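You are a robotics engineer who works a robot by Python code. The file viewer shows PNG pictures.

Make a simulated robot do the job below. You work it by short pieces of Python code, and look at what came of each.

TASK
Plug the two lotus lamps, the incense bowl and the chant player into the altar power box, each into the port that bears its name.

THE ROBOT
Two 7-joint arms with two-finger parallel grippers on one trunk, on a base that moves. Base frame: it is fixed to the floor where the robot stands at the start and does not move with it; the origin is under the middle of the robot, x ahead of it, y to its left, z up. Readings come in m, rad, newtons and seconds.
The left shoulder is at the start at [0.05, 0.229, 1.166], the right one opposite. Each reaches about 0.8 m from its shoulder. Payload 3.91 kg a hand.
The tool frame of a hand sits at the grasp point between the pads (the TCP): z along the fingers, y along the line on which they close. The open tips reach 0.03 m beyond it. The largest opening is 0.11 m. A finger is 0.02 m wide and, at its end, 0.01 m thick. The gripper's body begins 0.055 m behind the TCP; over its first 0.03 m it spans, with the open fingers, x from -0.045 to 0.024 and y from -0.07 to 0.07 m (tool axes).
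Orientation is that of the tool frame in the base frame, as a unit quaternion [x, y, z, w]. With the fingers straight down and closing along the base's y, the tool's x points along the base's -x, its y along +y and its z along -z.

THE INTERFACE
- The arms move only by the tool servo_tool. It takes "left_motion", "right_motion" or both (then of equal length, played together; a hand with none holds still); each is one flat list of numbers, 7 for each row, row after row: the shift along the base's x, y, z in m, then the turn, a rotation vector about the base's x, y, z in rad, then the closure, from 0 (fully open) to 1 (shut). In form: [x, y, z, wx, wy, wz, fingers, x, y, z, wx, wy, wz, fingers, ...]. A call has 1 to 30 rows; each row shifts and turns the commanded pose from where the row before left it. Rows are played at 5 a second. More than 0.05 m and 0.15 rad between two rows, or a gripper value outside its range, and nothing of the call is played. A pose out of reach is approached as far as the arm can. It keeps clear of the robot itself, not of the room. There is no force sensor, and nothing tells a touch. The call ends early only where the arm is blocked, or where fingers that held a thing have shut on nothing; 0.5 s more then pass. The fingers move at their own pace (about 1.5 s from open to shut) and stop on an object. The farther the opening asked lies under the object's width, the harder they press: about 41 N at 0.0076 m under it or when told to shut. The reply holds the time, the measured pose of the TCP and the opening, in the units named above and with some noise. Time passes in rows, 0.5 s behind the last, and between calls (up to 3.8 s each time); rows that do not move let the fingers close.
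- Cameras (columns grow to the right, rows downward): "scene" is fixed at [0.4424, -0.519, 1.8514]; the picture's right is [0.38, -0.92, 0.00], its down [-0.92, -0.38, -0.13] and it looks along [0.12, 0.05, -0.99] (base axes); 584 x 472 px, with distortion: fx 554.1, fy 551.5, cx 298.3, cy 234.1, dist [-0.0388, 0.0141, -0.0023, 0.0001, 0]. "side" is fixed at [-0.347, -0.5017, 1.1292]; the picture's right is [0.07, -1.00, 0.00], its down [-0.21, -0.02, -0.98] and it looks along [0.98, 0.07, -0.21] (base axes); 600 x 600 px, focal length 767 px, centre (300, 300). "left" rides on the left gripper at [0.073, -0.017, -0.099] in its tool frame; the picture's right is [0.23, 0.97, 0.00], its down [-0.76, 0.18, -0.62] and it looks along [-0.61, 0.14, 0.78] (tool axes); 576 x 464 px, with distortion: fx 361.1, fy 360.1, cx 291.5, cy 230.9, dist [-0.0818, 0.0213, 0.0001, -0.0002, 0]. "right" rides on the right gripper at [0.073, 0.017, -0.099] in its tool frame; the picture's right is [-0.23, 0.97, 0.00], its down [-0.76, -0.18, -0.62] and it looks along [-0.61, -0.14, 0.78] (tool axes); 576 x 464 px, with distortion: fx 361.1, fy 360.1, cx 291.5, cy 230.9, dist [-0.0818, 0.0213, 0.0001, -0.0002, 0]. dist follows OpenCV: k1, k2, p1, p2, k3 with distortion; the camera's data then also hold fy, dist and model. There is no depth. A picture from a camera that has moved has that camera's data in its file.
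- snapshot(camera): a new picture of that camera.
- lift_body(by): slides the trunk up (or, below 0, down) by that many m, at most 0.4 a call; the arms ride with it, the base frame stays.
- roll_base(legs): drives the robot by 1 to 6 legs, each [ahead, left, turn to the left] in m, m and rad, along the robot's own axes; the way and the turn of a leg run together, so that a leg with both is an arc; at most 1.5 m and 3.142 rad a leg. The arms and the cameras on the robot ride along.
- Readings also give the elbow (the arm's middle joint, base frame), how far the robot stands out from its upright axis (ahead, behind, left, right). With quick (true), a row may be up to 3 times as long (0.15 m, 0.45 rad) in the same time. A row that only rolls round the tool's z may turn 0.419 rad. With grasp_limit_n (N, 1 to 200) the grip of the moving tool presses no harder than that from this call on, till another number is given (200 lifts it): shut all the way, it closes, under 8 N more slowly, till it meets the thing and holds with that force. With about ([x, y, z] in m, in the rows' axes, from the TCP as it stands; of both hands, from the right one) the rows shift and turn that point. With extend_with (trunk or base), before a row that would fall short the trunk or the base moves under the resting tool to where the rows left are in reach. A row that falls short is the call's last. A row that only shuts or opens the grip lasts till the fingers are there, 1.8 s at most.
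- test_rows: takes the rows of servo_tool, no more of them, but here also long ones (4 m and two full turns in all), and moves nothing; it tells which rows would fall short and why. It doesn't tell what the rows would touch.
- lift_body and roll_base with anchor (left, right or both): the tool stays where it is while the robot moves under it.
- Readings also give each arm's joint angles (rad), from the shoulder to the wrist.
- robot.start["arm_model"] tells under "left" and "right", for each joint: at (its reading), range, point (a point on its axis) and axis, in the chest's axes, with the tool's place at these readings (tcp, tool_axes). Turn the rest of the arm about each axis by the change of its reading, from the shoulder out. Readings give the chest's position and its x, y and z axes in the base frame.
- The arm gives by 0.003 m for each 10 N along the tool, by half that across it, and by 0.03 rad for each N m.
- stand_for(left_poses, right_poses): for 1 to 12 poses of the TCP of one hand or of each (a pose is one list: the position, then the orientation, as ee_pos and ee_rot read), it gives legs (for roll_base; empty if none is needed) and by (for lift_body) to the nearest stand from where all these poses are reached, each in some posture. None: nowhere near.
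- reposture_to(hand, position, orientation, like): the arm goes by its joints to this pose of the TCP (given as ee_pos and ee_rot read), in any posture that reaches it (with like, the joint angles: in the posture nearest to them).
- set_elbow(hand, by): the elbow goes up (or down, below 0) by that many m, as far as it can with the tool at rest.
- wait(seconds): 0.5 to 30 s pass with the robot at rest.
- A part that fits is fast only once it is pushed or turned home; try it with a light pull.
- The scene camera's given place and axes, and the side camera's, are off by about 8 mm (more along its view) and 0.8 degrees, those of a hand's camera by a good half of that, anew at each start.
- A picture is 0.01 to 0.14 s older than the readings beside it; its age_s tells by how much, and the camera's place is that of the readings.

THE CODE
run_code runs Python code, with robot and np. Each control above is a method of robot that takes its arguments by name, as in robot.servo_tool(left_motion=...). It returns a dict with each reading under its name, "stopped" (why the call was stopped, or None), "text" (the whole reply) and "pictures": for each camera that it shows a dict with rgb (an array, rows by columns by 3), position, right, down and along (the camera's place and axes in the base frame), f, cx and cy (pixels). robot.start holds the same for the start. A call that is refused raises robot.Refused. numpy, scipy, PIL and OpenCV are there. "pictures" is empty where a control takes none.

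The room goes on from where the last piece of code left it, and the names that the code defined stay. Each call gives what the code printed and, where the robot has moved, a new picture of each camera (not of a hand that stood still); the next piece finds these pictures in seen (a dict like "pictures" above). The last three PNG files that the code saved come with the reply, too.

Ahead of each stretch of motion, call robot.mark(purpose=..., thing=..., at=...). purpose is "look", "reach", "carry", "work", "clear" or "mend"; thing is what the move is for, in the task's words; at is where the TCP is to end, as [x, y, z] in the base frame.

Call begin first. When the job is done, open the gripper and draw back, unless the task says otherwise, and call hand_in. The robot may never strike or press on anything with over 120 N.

Request:
begin()

```text
The code runs in /workdir/runs/start0.
clock: 0.0
left_ee_pos: [0.3521, -0.0048, 1.1124]
left_ee_rot: [0.0, 1.0, 0.0, -0.001]
left_opening: 0.1098
left_joint angles: [1.941, 0.274, -1.513, 1.819, -1.185, 1.63, -1.574]
left_elbow: [0.3339, 0.293, 1.2793]
right_ee_pos: [0.3193, -0.4277, 1.1035]
right_ee_rot: [0.0, 1.0, 0.0, 0.001]
right_opening: 0.1103
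right_joint angles: [0.922, 1.585, -0.483, 2.023, -1.361, 1.958, -2.656]
right_elbow: [0.0643, -0.5374, 1.1766]
trunk travel left (down, up): [-0.386, 0.117]
robot x, y, heading: [0.0014, 0.0022, 0.002]
stands out: [0.406, 0.295, 0.344, 0.598]
chest position: [0.0005, 0.0002, 1.1663]
chest axes: [[1.0, 0.0, 0.0], [0.0, 1.0, 0.0], [0.0, 0.0, 1.0]]
at 0 s; pictures: scene, right, left, side
```

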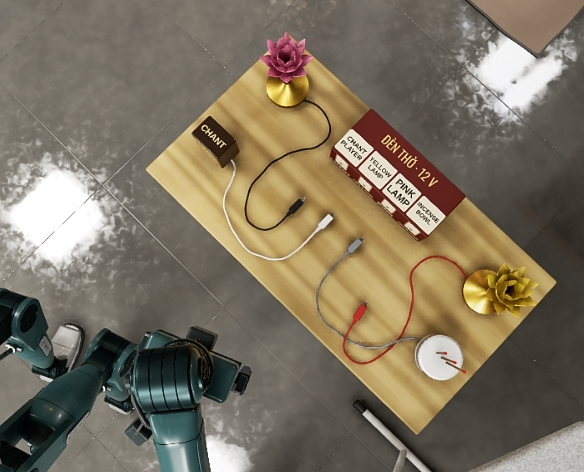

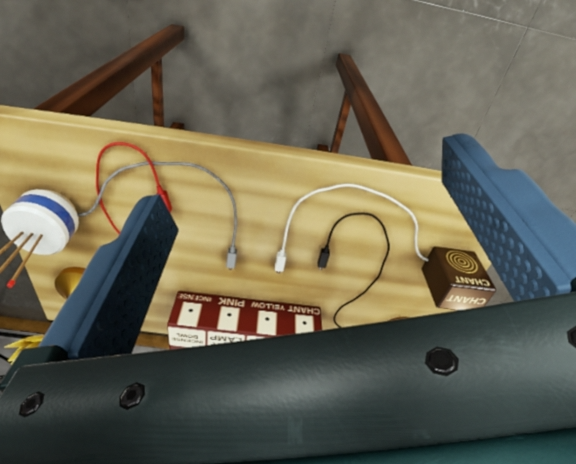

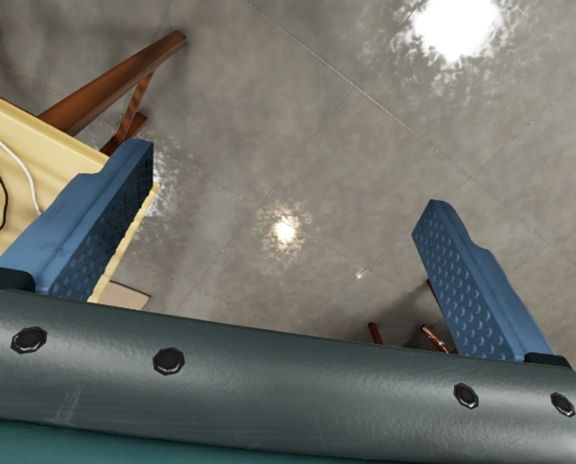

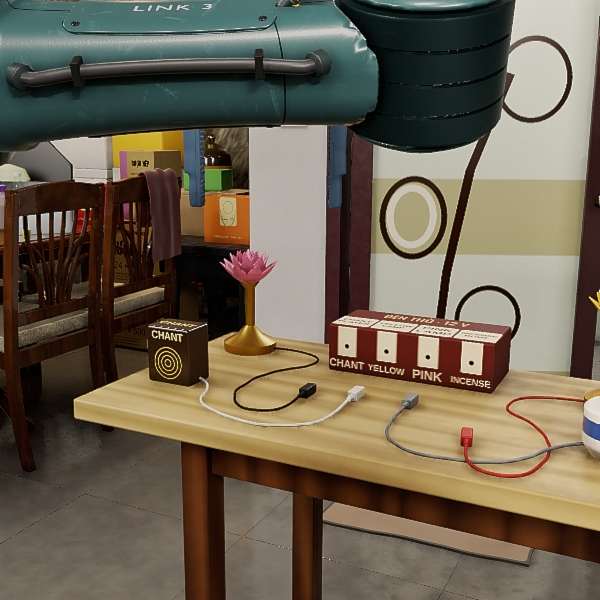

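```python
import cv2, json
from PIL import Image
S=robot.start
print(S.keys())
P=S['pictures']
for k,p in P.items():
    print(k,{a:(b if a!='rgb' else b.shape) for a,b in p.items()})
print(S['arm_model'])
def crop(p,box,s,name):
    im=p['rgb'] if isinstance(p,dict) else p
    x0,y0,x1,y1=box
    c=cv2.resize(im[y0:y1,x0:x1],None,fx=s,fy=s,interpolation=cv2.INTER_CUBIC)
    Image.fromarray(c).save(name)
crop(P['scene'],(260,90,480,360),4,'a.png')
crop(P['side'],(280,290,540,490),4,'b.png')
crop(P['right'],(130,170,370,360),4,'c.png')
```

```text
dict_keys(['stopped', 'text', 'clock', 'left_ee_pos', 'left_ee_rot', 'left_opening', 'left_joint angles', 'left_elbow', 'right_ee_pos', 'right_ee_rot', 'right_opening', 'right_joint angles', 'right_elbow', 'trunk travel left (down, up)', 'robot x, y, heading', 'stands out', 'chest position', 'chest axes', 'pictures', 'arm_model'])
scene {'position': array([ 0.4424, -0.519 ,  1.8514]), 'right': array([ 0.3841, -0.9233,  0.    ]), 'down': array([-0.9152, -0.3807, -0.1324]), 'along': array([ 0.1222,  0.0508, -0.9912]), 'f': 554.1, 'cx': 298.3, 'cy': 234.1, 'fy': 551.5, 'dist': array([-0.0388,  0.0141, -0.0023,  0.0001,  0.    ]), 'model': 'radial', 'age_s': 0.046, 'rgb': (472, 584, 3)}
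right {'position': array([ 0.2463, -0.4109,  1.2023]), 'right': array([ 2.278e-01,  9.737e-01, -6.000e-04]), 'down': array([ 0.7609, -0.1776,  0.624 ]), 'along': array([ 0.6075, -0.1426, -0.7814]), 'f': 361.1, 'cx': 291.5, 'cy': 230.9, 'fy': 360.1, 'dist': array([-0.0818,  0.0213,  0.0001, -0.0002,  0.    ]), 'model': 'radial', 'age_s': 0.026, 'rgb': (464, 576, 3)}
left {'position': array([ 0.2797, -0.0226,  1.2122]), 'right': array([-2.260e-01,  9.741e-01, -2.000e-04]), 'down': array([0.7623, 0.177 , 0.6226]), 'along': array([ 0.6065,  0.1406, -0.7826]), 'f': 361.1, 'cx': 291.5, 'cy': 230.9, 'fy': 360.1, 'dist': array([-0.0818,  0.0213,  0.0001, -0.0002,  0.    ]), 'model': 'radial', 'age_s': 0.037, 'rgb': (464, 576, 3)}
side {'position': array([-0.347 , -0.5017,  1.1292]), 'right': array([ 0.0733, -0.9973,  0.    ]), 'down': array([-0.2071, -0.0152, -0.9782]), 'along': array([ 0.9756,  0.0718, -0.2077]), 'f': 767.0, 'cx': 300.0, 'cy': 300.0, 'age_s': 0.046, 'rgb': (600, 600, 3)}
{'left': {'at': [1.94133, 0.27332, -1.51407, 1.81933, -1.18508, 1.62996, -1.57376], 'range': [[-1.15192, 2.96706], [-0.40143, 2.56563], [-2.56563, 2.56563], [0.03491, 2.51327], [-2.86234, 2.86234], [-2.00713, 2.00713], [-3.00197, 3.00197]], 'point': [[0.05, 0.1646, 0.0], [0.05, 0.229, 0.0], [0.1335, 0.2541, 0.0324], [0.3328, 0.2934, 0.1111], [0.3516, 0.1981, 0.1244], [0.3522, -0.0055, 0.1366], [0.3522, -0.0056, 0.0816]], 'axis': [[0.0, -1.0, 0.0], [-0.3622, 0.0, 0.9321], [-0.8975, -0.2699, -0.3487], [0.3759, -0.0547, -0.9251], [-0.0028, 0.9982, -0.0601], [1.0, 0.0027, -0.0006], [0.0006, 0.001, 1.0]], 'slides': [False, False, False, False, False, False, False], 'tcp': [0.3521, -0.0057, -0.0534], 'tool_axes': [[-1.0, 0.0003, 0.0006], [0.0003, 1.0, -0.001], [-0.0006, -0.001, -1.0]]}, 'right': {'at':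 [0.92153, 1.58389, -0.48415, 2.02371, -1.36118, 1.95774, -2.65604], 'range': [[-1.15192, 2.96706], [-0.40143, 2.56563], [-2.56563, 2.56563], [0.03491, 2.51327], [-2.86234, 2.86234], [-2.00713, 2.00713], [-3.00197, 3.00197]], 'point': [[0.05, -0.1646, 0.0], [0.05, -0.229, 0.0], [0.049, -0.322, 0.0007], [0.0649, -0.5391, 0.0109], [0.1512, -0.5157, 0.051], [0.3183, -0.4275, 0.128], [0.3183, -0.4275, 0.073]], 'axis': [[0.0, -1.0, 0.0], [-0.6046, 0.0, -0.7965], [-0.0105, -0.9999, 0.0079], [-0.4235, 0.0116, 0.9058], [0.8191, 0.432, 0.3774], [-0.4666, 0.8845, 0.0002], [-0.0001, 0.0001, -1.0]], 'slides': [False, False, False, False, False, False, False], 'tcp': [0.3183, -0.4275, -0.062], 'tool_axes': [[-1.0, 0.0001, 0.0001], [0.0001, 1.0, 0.0001], [-0.0001, 0.0001, -1.0]]}}
at 0 s; pictures: a.png, b.png, c.png
```

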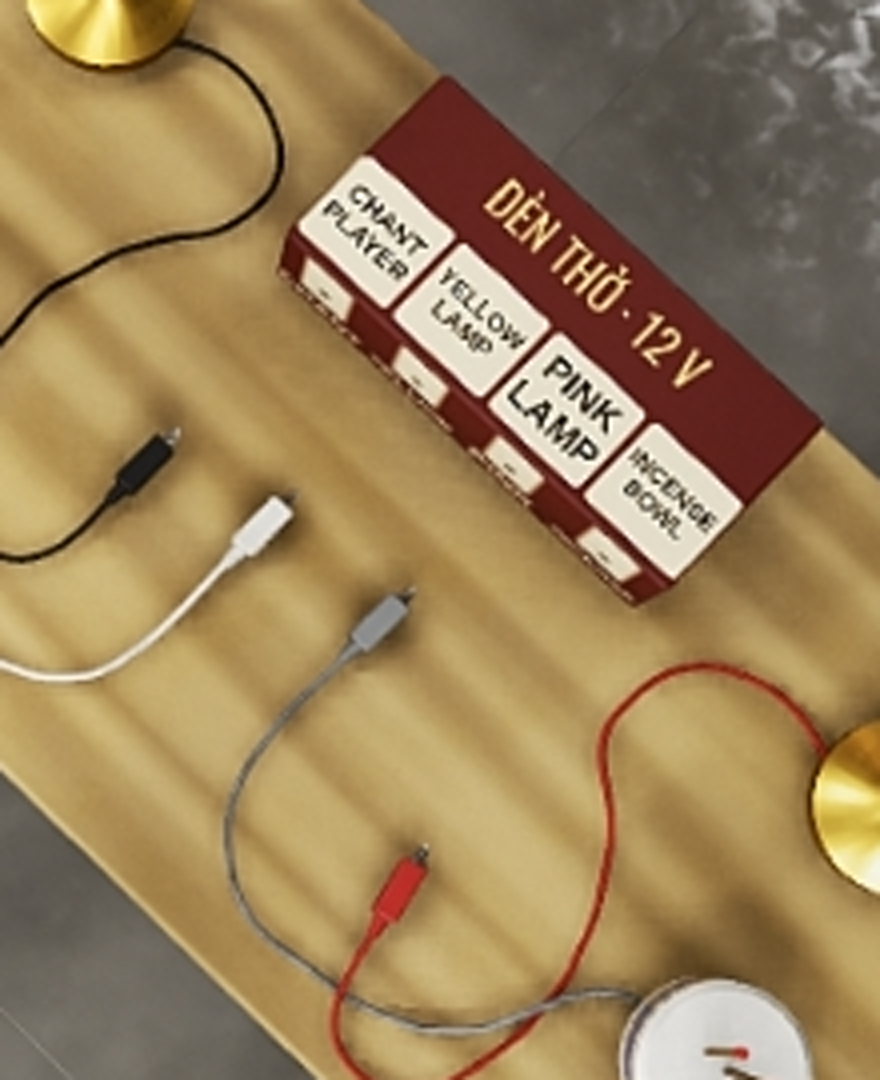

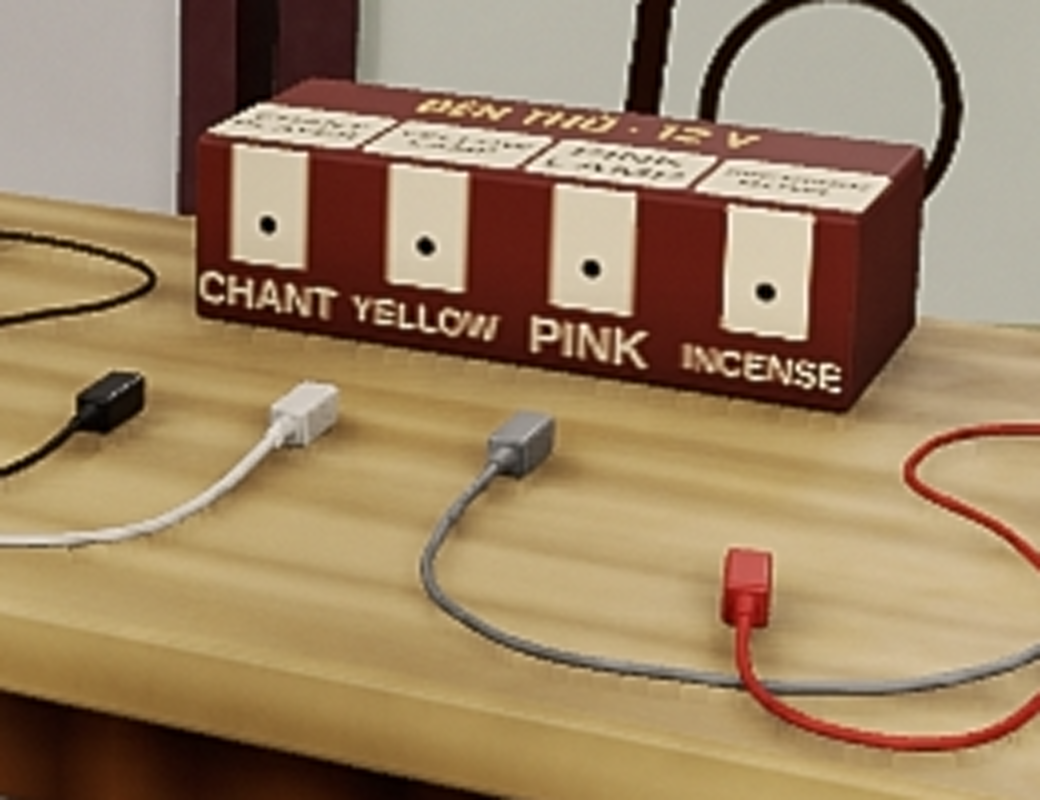

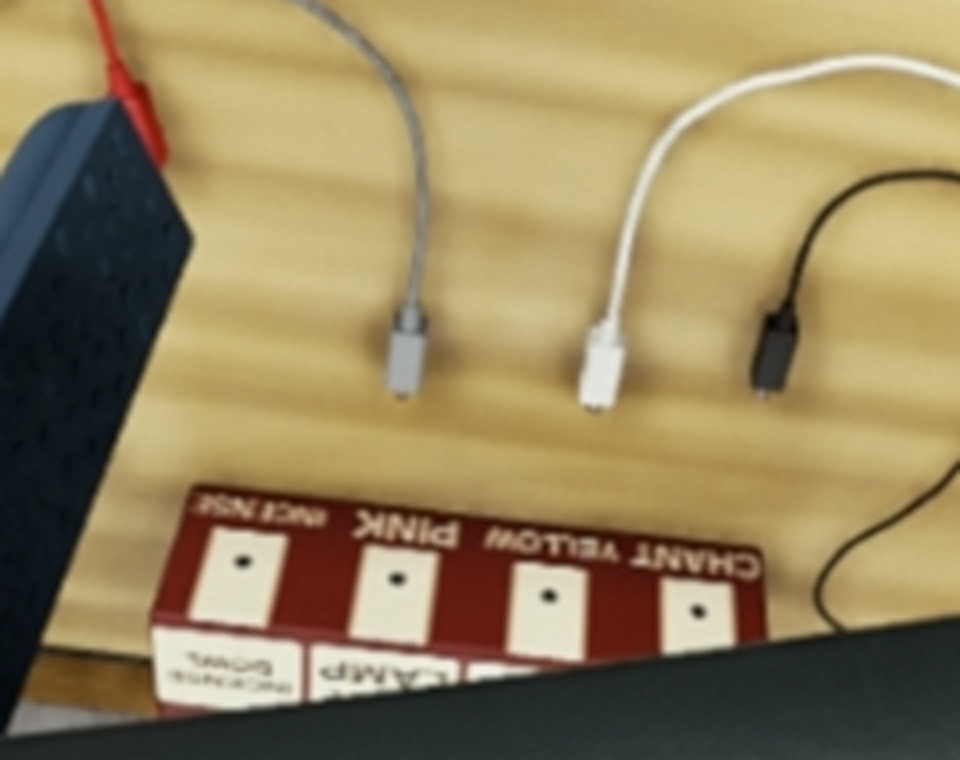

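```python
from scipy.spatial.transform import Rotation as Rot
from scipy.optimize import least_squares
np.set_printoptions(precision=4,suppress=True,linewidth=150)
def KD(p):
    K=np.array([[p['f'],0,p['cx']],[0,p.get('fy',p['f']),p['cy']],[0,0,1.]])
    return K,np.array(p.get('dist',np.zeros(5)),float)
def camR(p):
    R=np.array([p['right'],p['down'],p['along']],float).T
    U,_,Vt=np.linalg.svd(R); return U@Vt
def ray(p,uv):
    K,D=KD(p)
    x=cv2.undistortPoints(np.array([[uv]],float),K,D)[0,0]
    d=camR(p)@np.array([x[0],x[1],1.]); return np.array(p['position'],float),d/np.linalg.norm(d)
def proj(p,X):
    K,D=KD(p); X=np.atleast_2d(np.array(X,float))
    Xc=(X-p['position'])@camR(p)
    return cv2.projectPoints(Xc,np.zeros(3),np.zeros(3),K,D)[0][:,0]
def tri(obs):
    A=np.zeros((3,3));b=np.zeros(3)
    for p,uv in obs:
        o,d=ray(p,uv);M=np.eye(3)-np.outer(d,d);A+=M;b+=M@o
    X=np.linalg.solve(A,b)
    return X,[np.round(proj(p,X)[0]-uv,1) for p,uv in obs]
def onz(p,uv,z):
    o,d=ray(p,uv);return o+d*(z-o[2])/d[2]
def unc(box,s,uv): return (box[0]+(uv[0]+.5)/s-.5,box[1]+(uv[1]+.5)/s-.5)
sc=lambda *uv:unc((260,90),4,uv); sd=lambda *uv:unc((280,290),4,uv); rt=lambda *uv:unc((130,170),4,uv)
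obs0={
'chant':dict(scene=sc(324,293),side=sd(268,224),right=rt(698,611)),
'yellow':dict(scene=sc(417,380),side=sd(426,246),right=rt(549,595)),
'pink':dict(scene=sc(510,468),side=sd(592,268),right=rt(398,579)),
'incense':dict(scene=sc(604,558),side=sd(766,291),right=rt(243,561)),
'TL':dict(scene=sc(289,232),side=sd(196,138)),
'TR':dict(scene=sc(672,594),side=sd(859,217),right=rt(152,618)),
'BL':dict(scene=sc(277,269),side=sd(197,315),right=rt(762,548)),
'BR':dict(scene=sc(635,607),side=sd(848,413),right=rt(192,485)),
'TLb':dict(scene=sc(447,74),side=sd(312,79)),
'TRb':dict(scene=sc(824,425),side=sd(924,146)),
'black':dict(scene=sc(145,464),side=sd(112,384),right=rt(773,362)),
'white':dict(scene=sc(263,526),side=sd(305,397),right=rt(601,377)),
'grey':dict(scene=sc(380,623),side=sd(522,425),right=rt(406,364)),
'red':dict(scene=sc(400,888),side=sd(748,567)),
}
for k,o in obs0.items():
    print(k,*tri([(P[c],uv) for c,uv in o.items()]))
crop(P['scene'],(320,290,440,380),8,'a.png')
crop(P['side'],(440,390,600,490),6,'b.png')
crop(P['right'],(60,125,200,245),7,'c.png')
```

```text
chant [ 0.7219 -0.4933  0.8369] [array([2.2, 1.6]), array([ 2. , -0.9]), array([ 4.8, -0.7])]
yellow [ 0.6991 -0.5493  0.8365] [array([2.1, 2.1]), array([ 2.2, -1. ]), array([ 5.2, -0.6])]
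pink [ 0.6759 -0.605   0.8366] [array([2.1, 2.5]), array([ 2.3, -1.3]), array([ 5.6, -0.5])]
incense [ 0.6521 -0.6607  0.837 ] [array([1.9, 3. ]), array([ 2.6, -1.5]), array([ 6.2, -0.3])]
TL [ 0.7366 -0.4636  0.8633] [array([0.1, 0. ]), array([-0.1, -0. ])]
TR [ 0.6431 -0.6891  0.8661] [array([1.1, 2.3]), array([ 3.2, -1.9]), array([ 5.7, -0.7])]
BL [ 0.7354 -0.4669  0.798 ] [array([2.4, 1.5]), array([ 1.5, -0.8]), array([ 4.4, -0.8])]
BR [ 0.6435 -0.6884  0.7984] [array([1.9, 3. ]), array([ 2.7, -1.8]), array([ 6.2, -0.5])]
TLb [ 0.8351 -0.5042  0.8639] [array([0.8, 0.3]), array([-1., -0.])]
TRb [ 0.7464 -0.7244  0.8625] [array([0.7, 0.4]), array([-1. ,  0.1])]
black [ 0.6189 -0.4436  0.8084] [array([1.5, 1.3]), array([ 2.1, -0.2]), array([ 4.3, -0.2])]
white [ 0.6121 -0.5074  0.8082] [array([1.5, 1.7]), array([ 2.3, -0.5]), array([ 4.7, -0.2])]
grey [ 0.5892 -0.5763  0.8086] [array([1.4, 2.1]), array([ 2.5, -0.8]), array([5.1, 0. ])]
red [ 0.4795 -0.6286  0.8048] [array([0.3, 0.2]), array([-0.5,  0. ])]
at 0 s; pictures: a.png, b.png, c.png
```

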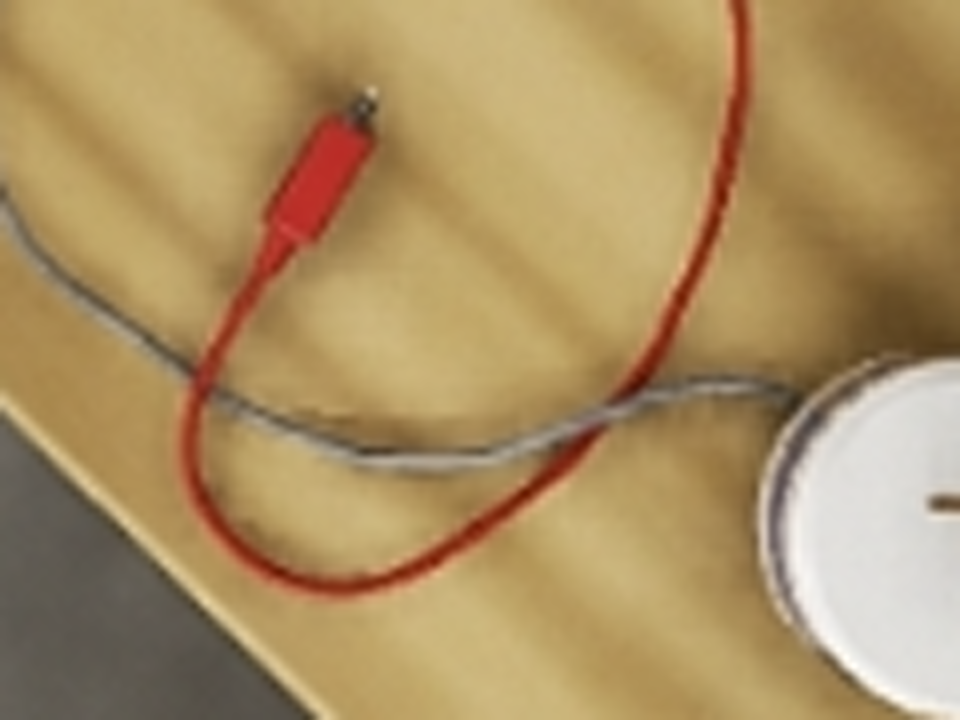

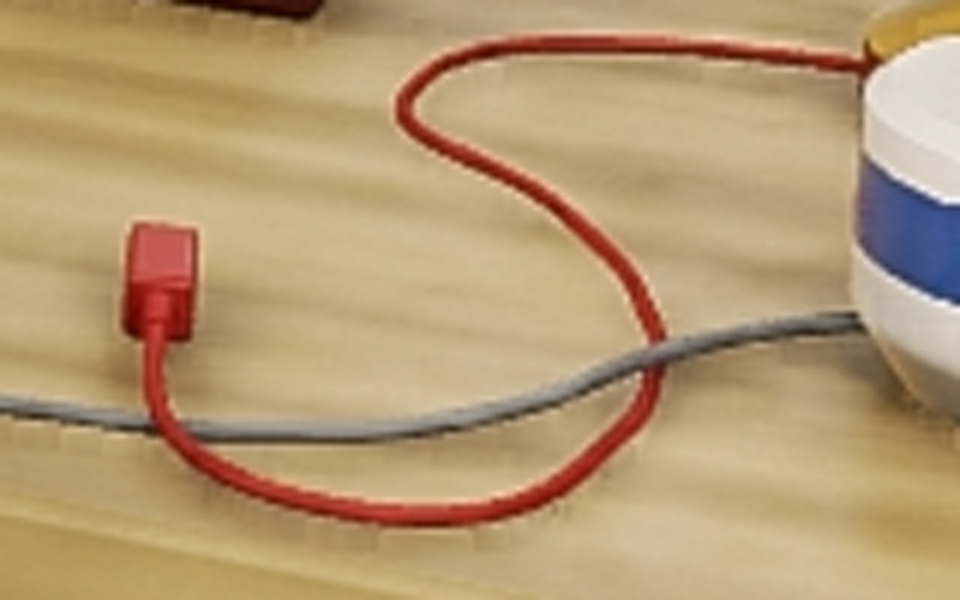

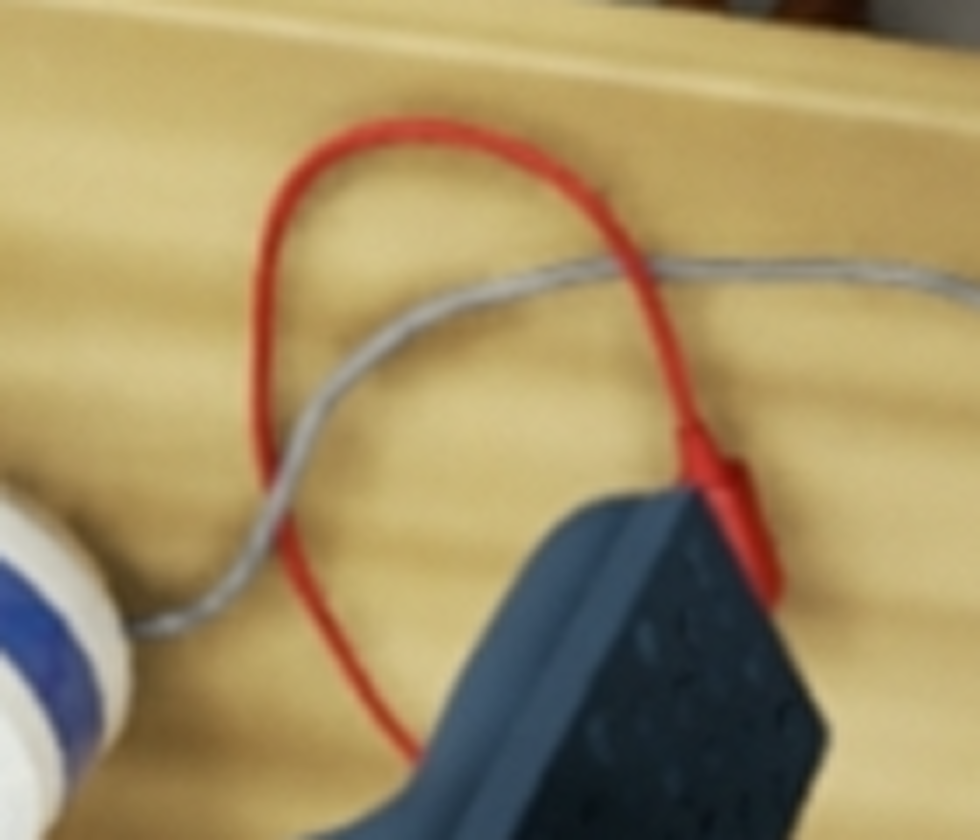

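```python
import time
def snap(cam,n=4):
    ims=[];pos=[];Rs=[];ee=[];q=[];op=[]
    for i in range(n):
        r=robot.snapshot(camera=cam);p=r['pictures'][cam]
        ims.append(p['rgb'].astype(np.float32));pos.append(p['position']);Rs.append(camR(p))
        if 'right_ee_pos' in r: ee.append(r['right_ee_pos']);q.append(r['right_ee_rot']);op.append(r['right_opening'])
    o=dict(p);o['f32']=np.mean(ims,0);o['rgb']=np.clip(o['f32']+.5,0,255).astype(np.uint8)
    o['position']=np.mean(pos,0);R=Rot.from_matrix(np.array(Rs)).mean().as_matrix()
    o['right'],o['down'],o['along']=R.T
    o['allpos']=np.array(pos)
    if ee: o['ee']=np.mean(ee,0);o['eeR']=Rot.from_quat(q).mean().as_matrix();o['allee']=np.array(ee);o['allq']=np.array(q);o['open']=np.mean(op)
    o['r']=r
    return o
t=time.time()
R0=snap('right',8);print(time.time()-t);print(R0['r']['text']);print(R0['allpos']);print(R0.get('allee'),R0.get('allq'))
SC0=snap('scene',6);SD0=snap('side',6)
zt=0.795
for nm,uv in dict(FL=(147,170),FR=(417,433),BR=(556,283)).items(): print(nm,onz(SC0,uv,zt))
print('FL',tri([(SC0,(147,170)),(SD0,(74,400))]))
print('legs',onz(R0,(176,30),0),onz(R0,(345,57),0),onz(P['left'],(180,37),0))
print('pink top',tri([(SC0,(286,57)),(SD0,(249,258))]))
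crop(SC0,(0,230,300,472),3,'a.png')
crop(SD0,(150,100,400,240),4,'b.png')
crop(R0,(0,0,576,464),2,'c.png')
```

```text
3.999350070953369
taken
[[ 0.2463 -0.4109  1.2023]
 [ 0.2463 -0.4109  1.2023]
 [ 0.2463 -0.4109  1.2023]
 [ 0.2463 -0.4109  1.2023]
 [ 0.2463 -0.4109  1.2023]
 [ 0.2463 -0.4109  1.2023]
 [ 0.2463 -0.4109  1.2023]
 [ 0.2463 -0.4109  1.2023]]
None None
FL [ 0.5761 -0.1423  0.795 ]
FR [ 0.3123 -0.8109  0.795 ]
BR [ 0.6741 -0.9576  0.795 ]
FL (array([ 0.5758, -0.141 ,  0.7952]), [array([-0.7, -0.1]), array([1. , 0.2])])
legs [ 0.345  -0.7923  0.    ] [ 0.5408 -0.309   0.    ] [ 0.554  -0.3102  0.    ]
pink top (array([ 0.8327, -0.3342,  0.9442]), [array([0.3, 0.1]), array([-0.4, -0.1])])
at 0 s; pictures: a.png, b.png, c.png
```

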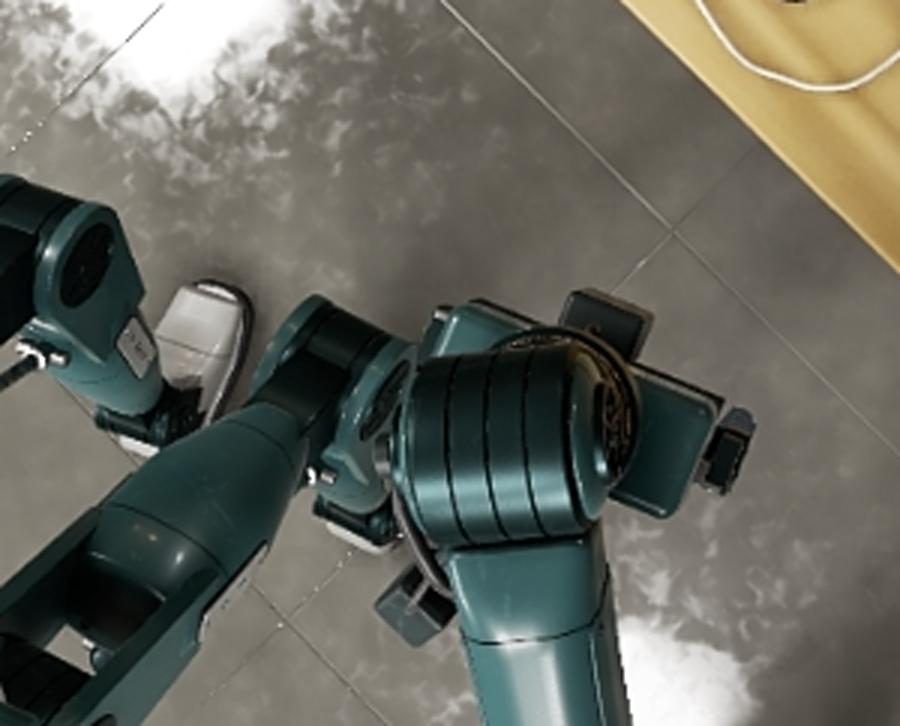

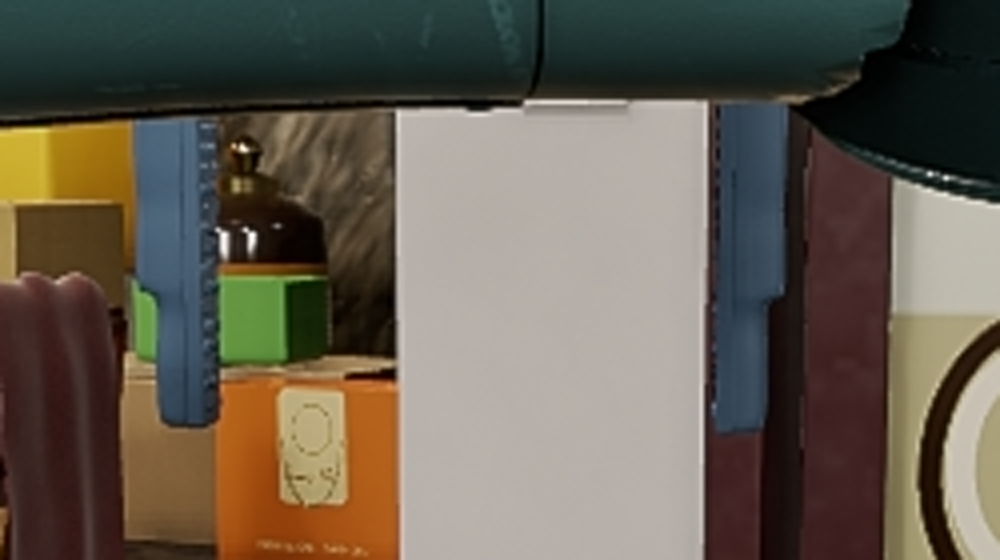

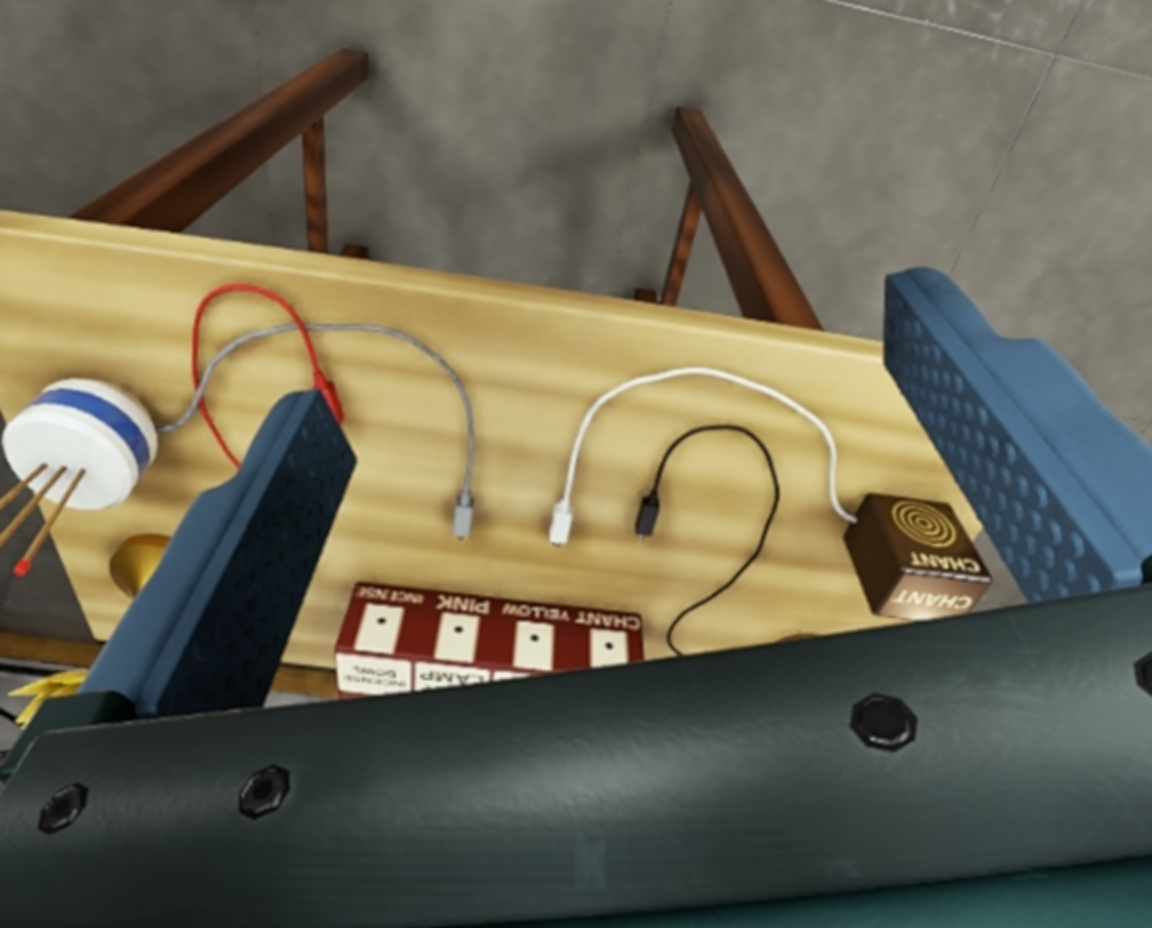

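```python
print(R0['r'].keys())
def Rdown(yaw,pitch=0.):
    # fingers down, camera behind; pitch>0 leans the finger tips forward
    return (Rot.from_euler('z',yaw)*Rot.from_euler('y',-pitch)*Rot.from_quat([0,1,0,0]))
yaw=-0.385
n=np.array([np.cos(yaw),np.sin(yaw),0]);u=np.array([-np.sin(yaw),np.cos(yaw),0]);C=np.array([0.687,-0.577,0.837])
poses=[]
for uu in (.09,-.09):
    for dz in (0.025,0.10): poses.append(list(C+u*uu-n*0.015+[0,0,dz])+list(Rdown(yaw).as_quat()))
for p_,y_ in (((0.619,-0.444),-.37),((0.589,-0.576),-.33),((0.48,-0.629),-.13)):
    for z in (0.826,0.93): poses.append([*p_,z]+list(Rdown(y_).as_quat()))
r=robot.stand_for(right_poses=poses);print(r['text'])
AM=S['arm_model']['right']
def fk(q,AM=AM,full=False):
    T=np.eye(4);pts=[]
    for i in range(7):
        a=np.array(AM['axis'][i]);a/=np.linalg.norm(a);pt=np.array(AM['point'][i])
        pts.append(T[:3,:3]@pt+T[:3,3])
        R=Rot.from_rotvec(a*(q[i]-AM['at'][i])).as_matrix()
        Ti=np.eye(4);Ti[:3,:3]=R;Ti[:3,3]=pt-R@pt;T=T@Ti
    p=T[:3,:3]@AM['tcp']+T[:3,3];R=T[:3,:3]@np.array(AM['tool_axes']).T
    return (p,R,np.array(pts)) if full else (p,R)
# finger geometry in tool frame
def totool(p,ee,R):
    o=dict(p);o['position']=R.T@(p['position']-ee);o['right'],o['down'],o['along']=(R.T@camR(p)).T;return o
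CT=totool(P['right'],np.array(S['right_ee_pos']),Rot.from_quat(S['right_ee_rot']).as_matrix())
print(CT['position'],camR(CT).T)
for uv,y in (((443.5,138),.055),((441.5,181),.055),((514,300),.055),((553,293),.055),((160,195),-.055),((178,230),-.055),((131,352),-.055),((78,357),-.055)):
    o,d=ray(CT,uv);print(uv,o+d*(y-o[1])/d[1])
for nm,X in dict(origin=[0,0,0],FL=[.576,-.142,0],FR=[.312,-.811,0],pinklamp=[.833,-.334,0]).items(): print(nm,(np.array(X)-C)@n,(np.array(X)-C)@u)
```

```text
dict_keys(['stopped', 'text', 'taken', 'pictures'])
legs: [[0.225, -0.15, 0.0]]
by: 0.0
[ 0.0728  0.0168 -0.0989] [[-0.2278  0.9737  0.0011]
 [-0.7622 -0.1776 -0.6225]
 [-0.606  -0.1426  0.7826]]
(443.5, 138) [0.0132 0.055  0.0133]
(441.5, 181) [-0.0047  0.055   0.0145]
(514, 300) [-0.0051  0.055  -0.042 ]
(553, 293) [ 0.0105  0.055  -0.0533]
(160, 195) [ 0.0067 -0.055   0.0266]
(178, 230) [-0.0119 -0.055   0.026 ]
(131, 352) [-0.012 -0.055 -0.036]
(78, 357) [ 0.0064 -0.055  -0.0493]
origin -0.8534081451497861 0.2767535687068942
FL -0.2662428505118866 0.3614702540338626
FR -0.259668574253529 -0.3577055095258383
pinklamp 0.04405170094064211 0.28004365310471896
at 0 s; pictures: scene, side
```

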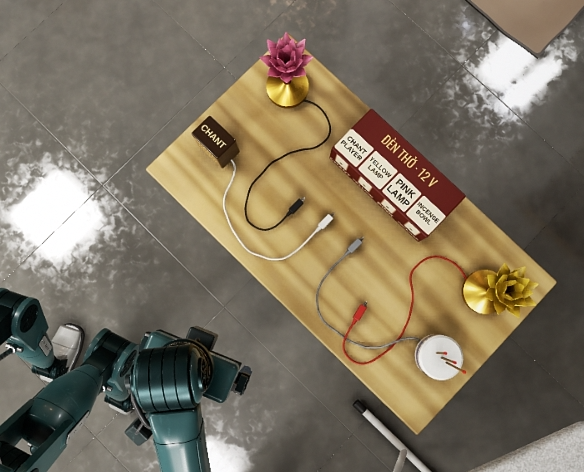

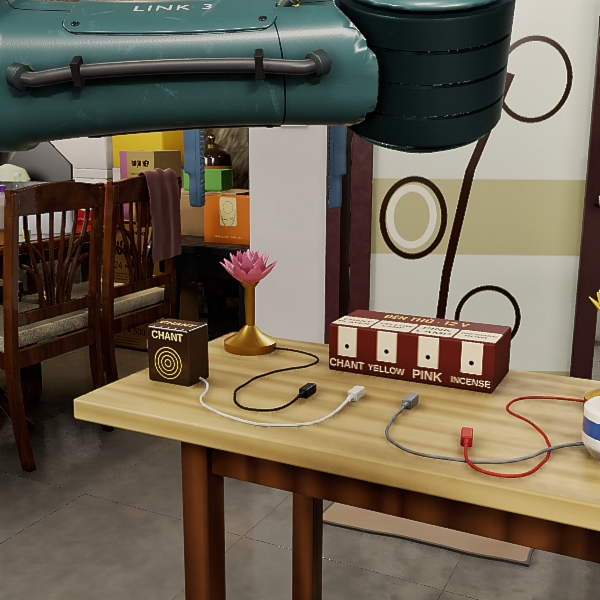

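```python
rng=np.array(AM['range'])
def ik(p,R,q0):
    def f(q):
        pp,RR=fk(q)
        return np.r_[(pp-p)*100,Rot.from_matrix(RR@R.T).as_rotvec()*30,(q-q0)*0.05]
    s=least_squares(f,np.clip(q0,rng[:,0]+.01,rng[:,1]-.01),bounds=(rng[:,0],rng[:,1]))
    return s.x,np.linalg.norm(s.fun[:3])/100
for st in ((0.215,-0.22,0),(0.2,-0.25,0),(0.225,-0.22,-0.15)):
    print(st);Rb=Rot.from_euler('z',st[2]).as_matrix();ch=np.array([st[0],st[1],1.1663])
    for ps in poses:
        q,e=ik(Rb.T@(np.array(ps[:3])-ch),Rb.T@Rot.from_quat(ps[3:]).as_matrix(),np.array(AM['at']))
        print(np.round(ps[:3],3),np.round(q,2),round(e,4),np.round(Rb@fk(q,full=True)[2][3]+ch,2))
```

```text
(0.215, -0.22, 0)
[ 0.707 -0.488  0.862] [ 0.88  0.76 -0.92  1.58 -2.06  1.69 -2.13] 0.0 [ 0.46 -0.65  1.02]
[ 0.707 -0.488  0.937] [ 1.01  0.78 -0.89  1.64 -1.96  1.84 -2.08] 0.0 [ 0.47 -0.66  1.05]
[ 0.639 -0.655  0.862] [ 0.64  1.21 -0.76  1.66 -1.87  1.51 -2.43] 0.0 [ 0.35 -0.73  1.08]
[ 0.639 -0.655  0.937] [ 0.76  1.25 -0.71  1.72 -1.79  1.69 -2.41] 0.0 [ 0.35 -0.74  1.1 ]
[ 0.619 -0.444  0.826] [ 0.66  0.81 -0.92  1.91 -2.15  1.67 -1.9 ] 0.0 [ 0.41 -0.66  1.  ]
[ 0.619 -0.444  0.93 ] [ 0.87  0.84 -0.86  2.03 -1.93  1.88 -1.81] 0.0 [ 0.44 -0.67  1.03]
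[ 0.589 -0.576  0.826] [ 0.5   1.2  -0.8   1.94 -1.97  1.44 -2.19] 0.0 [ 0.34 -0.73  1.06]
[ 0.589 -0.576  0.93 ] [ 0.68  1.28 -0.71  2.05 -1.78  1.66 -2.16] 0.0 [ 0.34 -0.74  1.1 ]
[ 0.48  -0.629  0.826] [ 0.46  1.67 -1.1   2.18 -1.89  1.   -2.39] 0.0 [ 0.27 -0.76  1.18]
[ 0.48  -0.629  0.93 ] [ 0.73  1.85 -1.04  2.31 -1.61  1.22 -2.49] 0.0 [ 0.23 -0.75  1.22]
(0.2, -0.25, 0)
[ 0.707 -0.488  0.862] [ 0.93  0.66 -0.96  1.51 -2.08  1.7  -2.1 ] 0.0 [ 0.46 -0.66  1.02]
[ 0.707 -0.488  0.937] [ 1.05  0.68 -0.92  1.58 -1.98  1.85 -2.05] 0.0 [ 0.47 -0.66  1.05]
[ 0.639 -0.655  0.862] [ 0.69  1.12 -0.78  1.66 -1.91  1.56 -2.36] 0.0 [ 0.35 -0.75  1.06]
[ 0.639 -0.655  0.937] [ 0.82  1.16 -0.73  1.72 -1.83  1.73 -2.34] 0.0 [ 0.36 -0.76  1.08]
[ 0.619 -0.444  0.826] [ 0.72  0.71 -0.96  1.85 -2.17  1.7  -1.87] 0.0 [ 0.42 -0.67  0.99]
[ 0.619 -0.444  0.93 ] [ 0.91  0.73 -0.91  1.96 -1.96  1.9  -1.77] 0.0 [ 0.45 -0.67  1.03]
[ 0.589 -0.576  0.826] [ 0.55  1.09 -0.82  1.92 -2.02  1.52 -2.14] 0.0 [ 0.34 -0.75  1.04]
[ 0.589 -0.576  0.93 ] [ 0.74  1.16 -0.74  2.03 -1.83  1.74 -2.09] 0.0 [ 0.35 -0.76  1.07]
[ 0.48  -0.629  0.826] [ 0.41  1.57 -0.99  2.2  -1.94  1.11 -2.3 ] 0.0 [ 0.27 -0.79  1.16]
[ 0.48  -0.629  0.93 ] [ 0.67  1.74 -0.92  2.33 -1.65  1.3  -2.36] 0.0 [ 0.24 -0.79  1.2 ]
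(0.225, -0.22, -0.15)
[ 0.707 -0.488  0.862] [ 0.98  0.56 -1.01  1.46 -2.09  1.7  -2.18] 0.0 [ 0.45 -0.64  1.02]
[ 0.707 -0.488  0.937] [ 1.1   0.57 -0.98  1.52 -2.    1.85 -2.14] 0.0 [ 0.46 -0.64  1.05]
[ 0.639 -0.655  0.862] [ 0.81  0.97 -0.85  1.56 -1.97  1.62 -2.48] 0.0 [ 0.35 -0.72  1.05]
[ 0.639 -0.655  0.937] [ 0.93  1.   -0.81  1.63 -1.89  1.78 -2.45] 0.0 [ 0.35 -0.73  1.07]
[ 0.619 -0.444  0.826] [ 0.76  0.63 -1.02  1.81 -2.18  1.71 -1.97] 0.0 [ 0.4  -0.65  0.98]
[ 0.619 -0.444  0.93 ] [ 0.95  0.64 -0.96  1.92 -1.97  1.91 -1.86] 0.0 [ 0.43 -0.66  1.03]
[ 0.589 -0.576  0.826] [ 0.64  0.98 -0.88  1.85 -2.06  1.57 -2.26] 0.0 [ 0.32 -0.72  1.02]
[ 0.589 -0.576  0.93 ] [ 0.83  1.02 -0.8   1.96 -1.87  1.8  -2.2 ] 0.0 [ 0.34 -0.73  1.06]
[ 0.48  -0.629  0.826] [ 0.41  1.43 -0.88  2.12 -1.94  1.25 -2.46] 0.0 [ 0.23 -0.76  1.12]
[ 0.48  -0.629  0.93 ] [ 0.61  1.57 -0.79  2.25 -1.68  1.44 -2.48] 0.0 [ 0.21 -0.76  1.16]
at 0 s; pictures: none, as the robot has not moved
```

```python
robot.mark(purpose="reach",thing="incense bowl's plug",at=[0.529,-0.648,1.104])
r=robot.roll_base(legs=[[0.21,-0.22,0]]);print(r['text']);last=r
```

```text
clock: 2.8
left_ee_pos: [0.5639, -0.2244, 1.1121]
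left_ee_rot: [0.005, 1.0, -0.001, 0.0]
left_opening: 0.1098
left_joint angles: [1.941, 0.274, -1.513, 1.819, -1.185, 1.63, -1.574]
left_elbow: [0.5459, 0.075, 1.2761]
right_ee_pos: [0.5273, -0.6469, 1.1038]
right_ee_rot: [0.005, 1.0, -0.001, 0.0]
right_opening: 0.1103
right_joint angles: [0.922, 1.583, -0.483, 2.025, -1.361, 1.958, -2.656]
right_elbow: [0.2729, -0.7562, 1.1767]
trunk travel left (down, up): [-0.386, 0.117]
robot x, y, heading: [0.2098, -0.2143, -0.006]
stands out: [0.406, 0.295, 0.344, 0.599]
chest position: [0.212, -0.2171, 1.1668]
chest axes: [[1.0, -0.009, -0.0001], [0.009, 1.0, 0.0002], [0.0001, -0.0002, 1.0]]
at 3 s; pictures: scene, right, left, side
```

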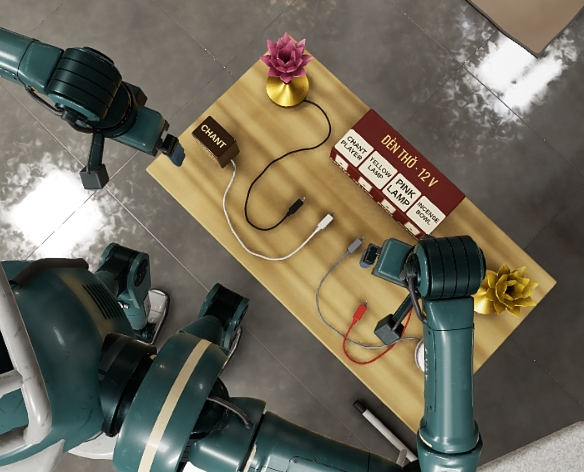

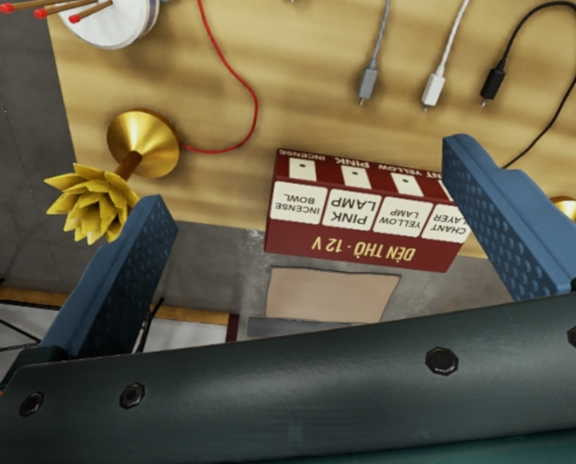

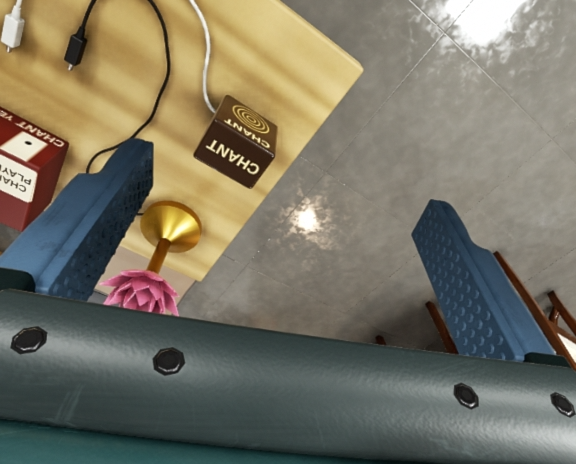

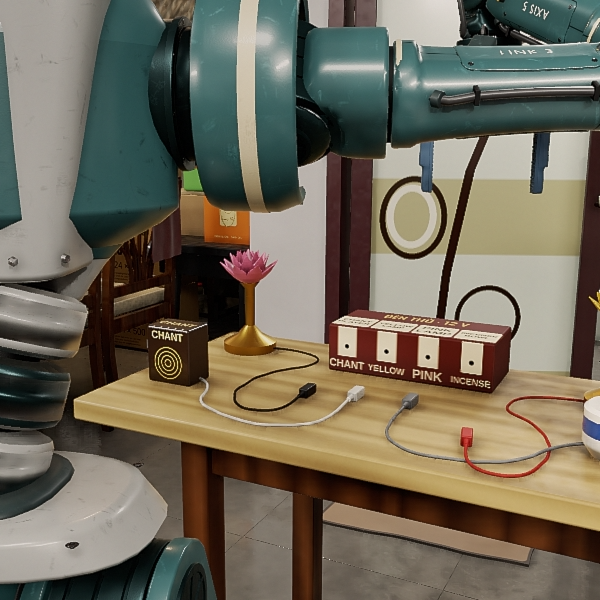

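```python
def view(r,n=4,cam='right'):
    o=snap(cam,n);o['ee']=np.array(r['right_ee_pos']);o['eeR']=Rot.from_quat(r['right_ee_rot']).as_matrix();o['q']=np.array(r['right_joint angles']);o['open']=r['right_opening']
    o['chest']=np.array(r['chest position']);o['chestR']=np.array(r['chest axes']).T
    return o
for k,v in dict(ee=np.array(S['right_ee_pos']),eeR=Rot.from_quat(S['right_ee_rot']).as_matrix(),q=np.array(S['right_joint angles']),open=S['right_opening'],chest=np.array(S['chest position']),chestR=np.array(S['chest axes']).T).items(): R0[k]=v
R1=view(last);L1=snap('left');SD1=snap('side')
print(last['right_ee_pos'],last['right_ee_rot'],last['right_joint angles'])
for V in (R0,R1):
    c=totool(V,V['ee'],V['eeR']);print(c['position'],camR(c).T.ravel())
    p,R=fk(V['q']);print(V['chestR']@p+V['chest']-V['ee'])
crop(R1,(250,130,490,290),5,'a.png')
crop(R1,(340,40,520,130),7,'b.png')
crop(SD1,(400,120,570,210),7,'c.png')
```

```text
[0.5273, -0.6469, 1.1038] [0.005, 1.0, -0.001, 0.0] [0.922, 1.583, -0.483, 2.025, -1.361, 1.958, -2.656]
[ 0.0728  0.0168 -0.0989] [-0.2278  0.9737  0.0011 -0.7622 -0.1776 -0.6225 -0.606  -0.1426  0.7826]
[-0.0006 -0.      0.0014]
[ 0.0721  0.0168 -0.0967] [-0.2253  0.9743 -0.0033 -0.7626 -0.1785 -0.6217 -0.6063 -0.1376  0.7832]
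[-0.0008 -0.0001  0.0011]
at 3 s; pictures: a.png, b.png, c.png
```

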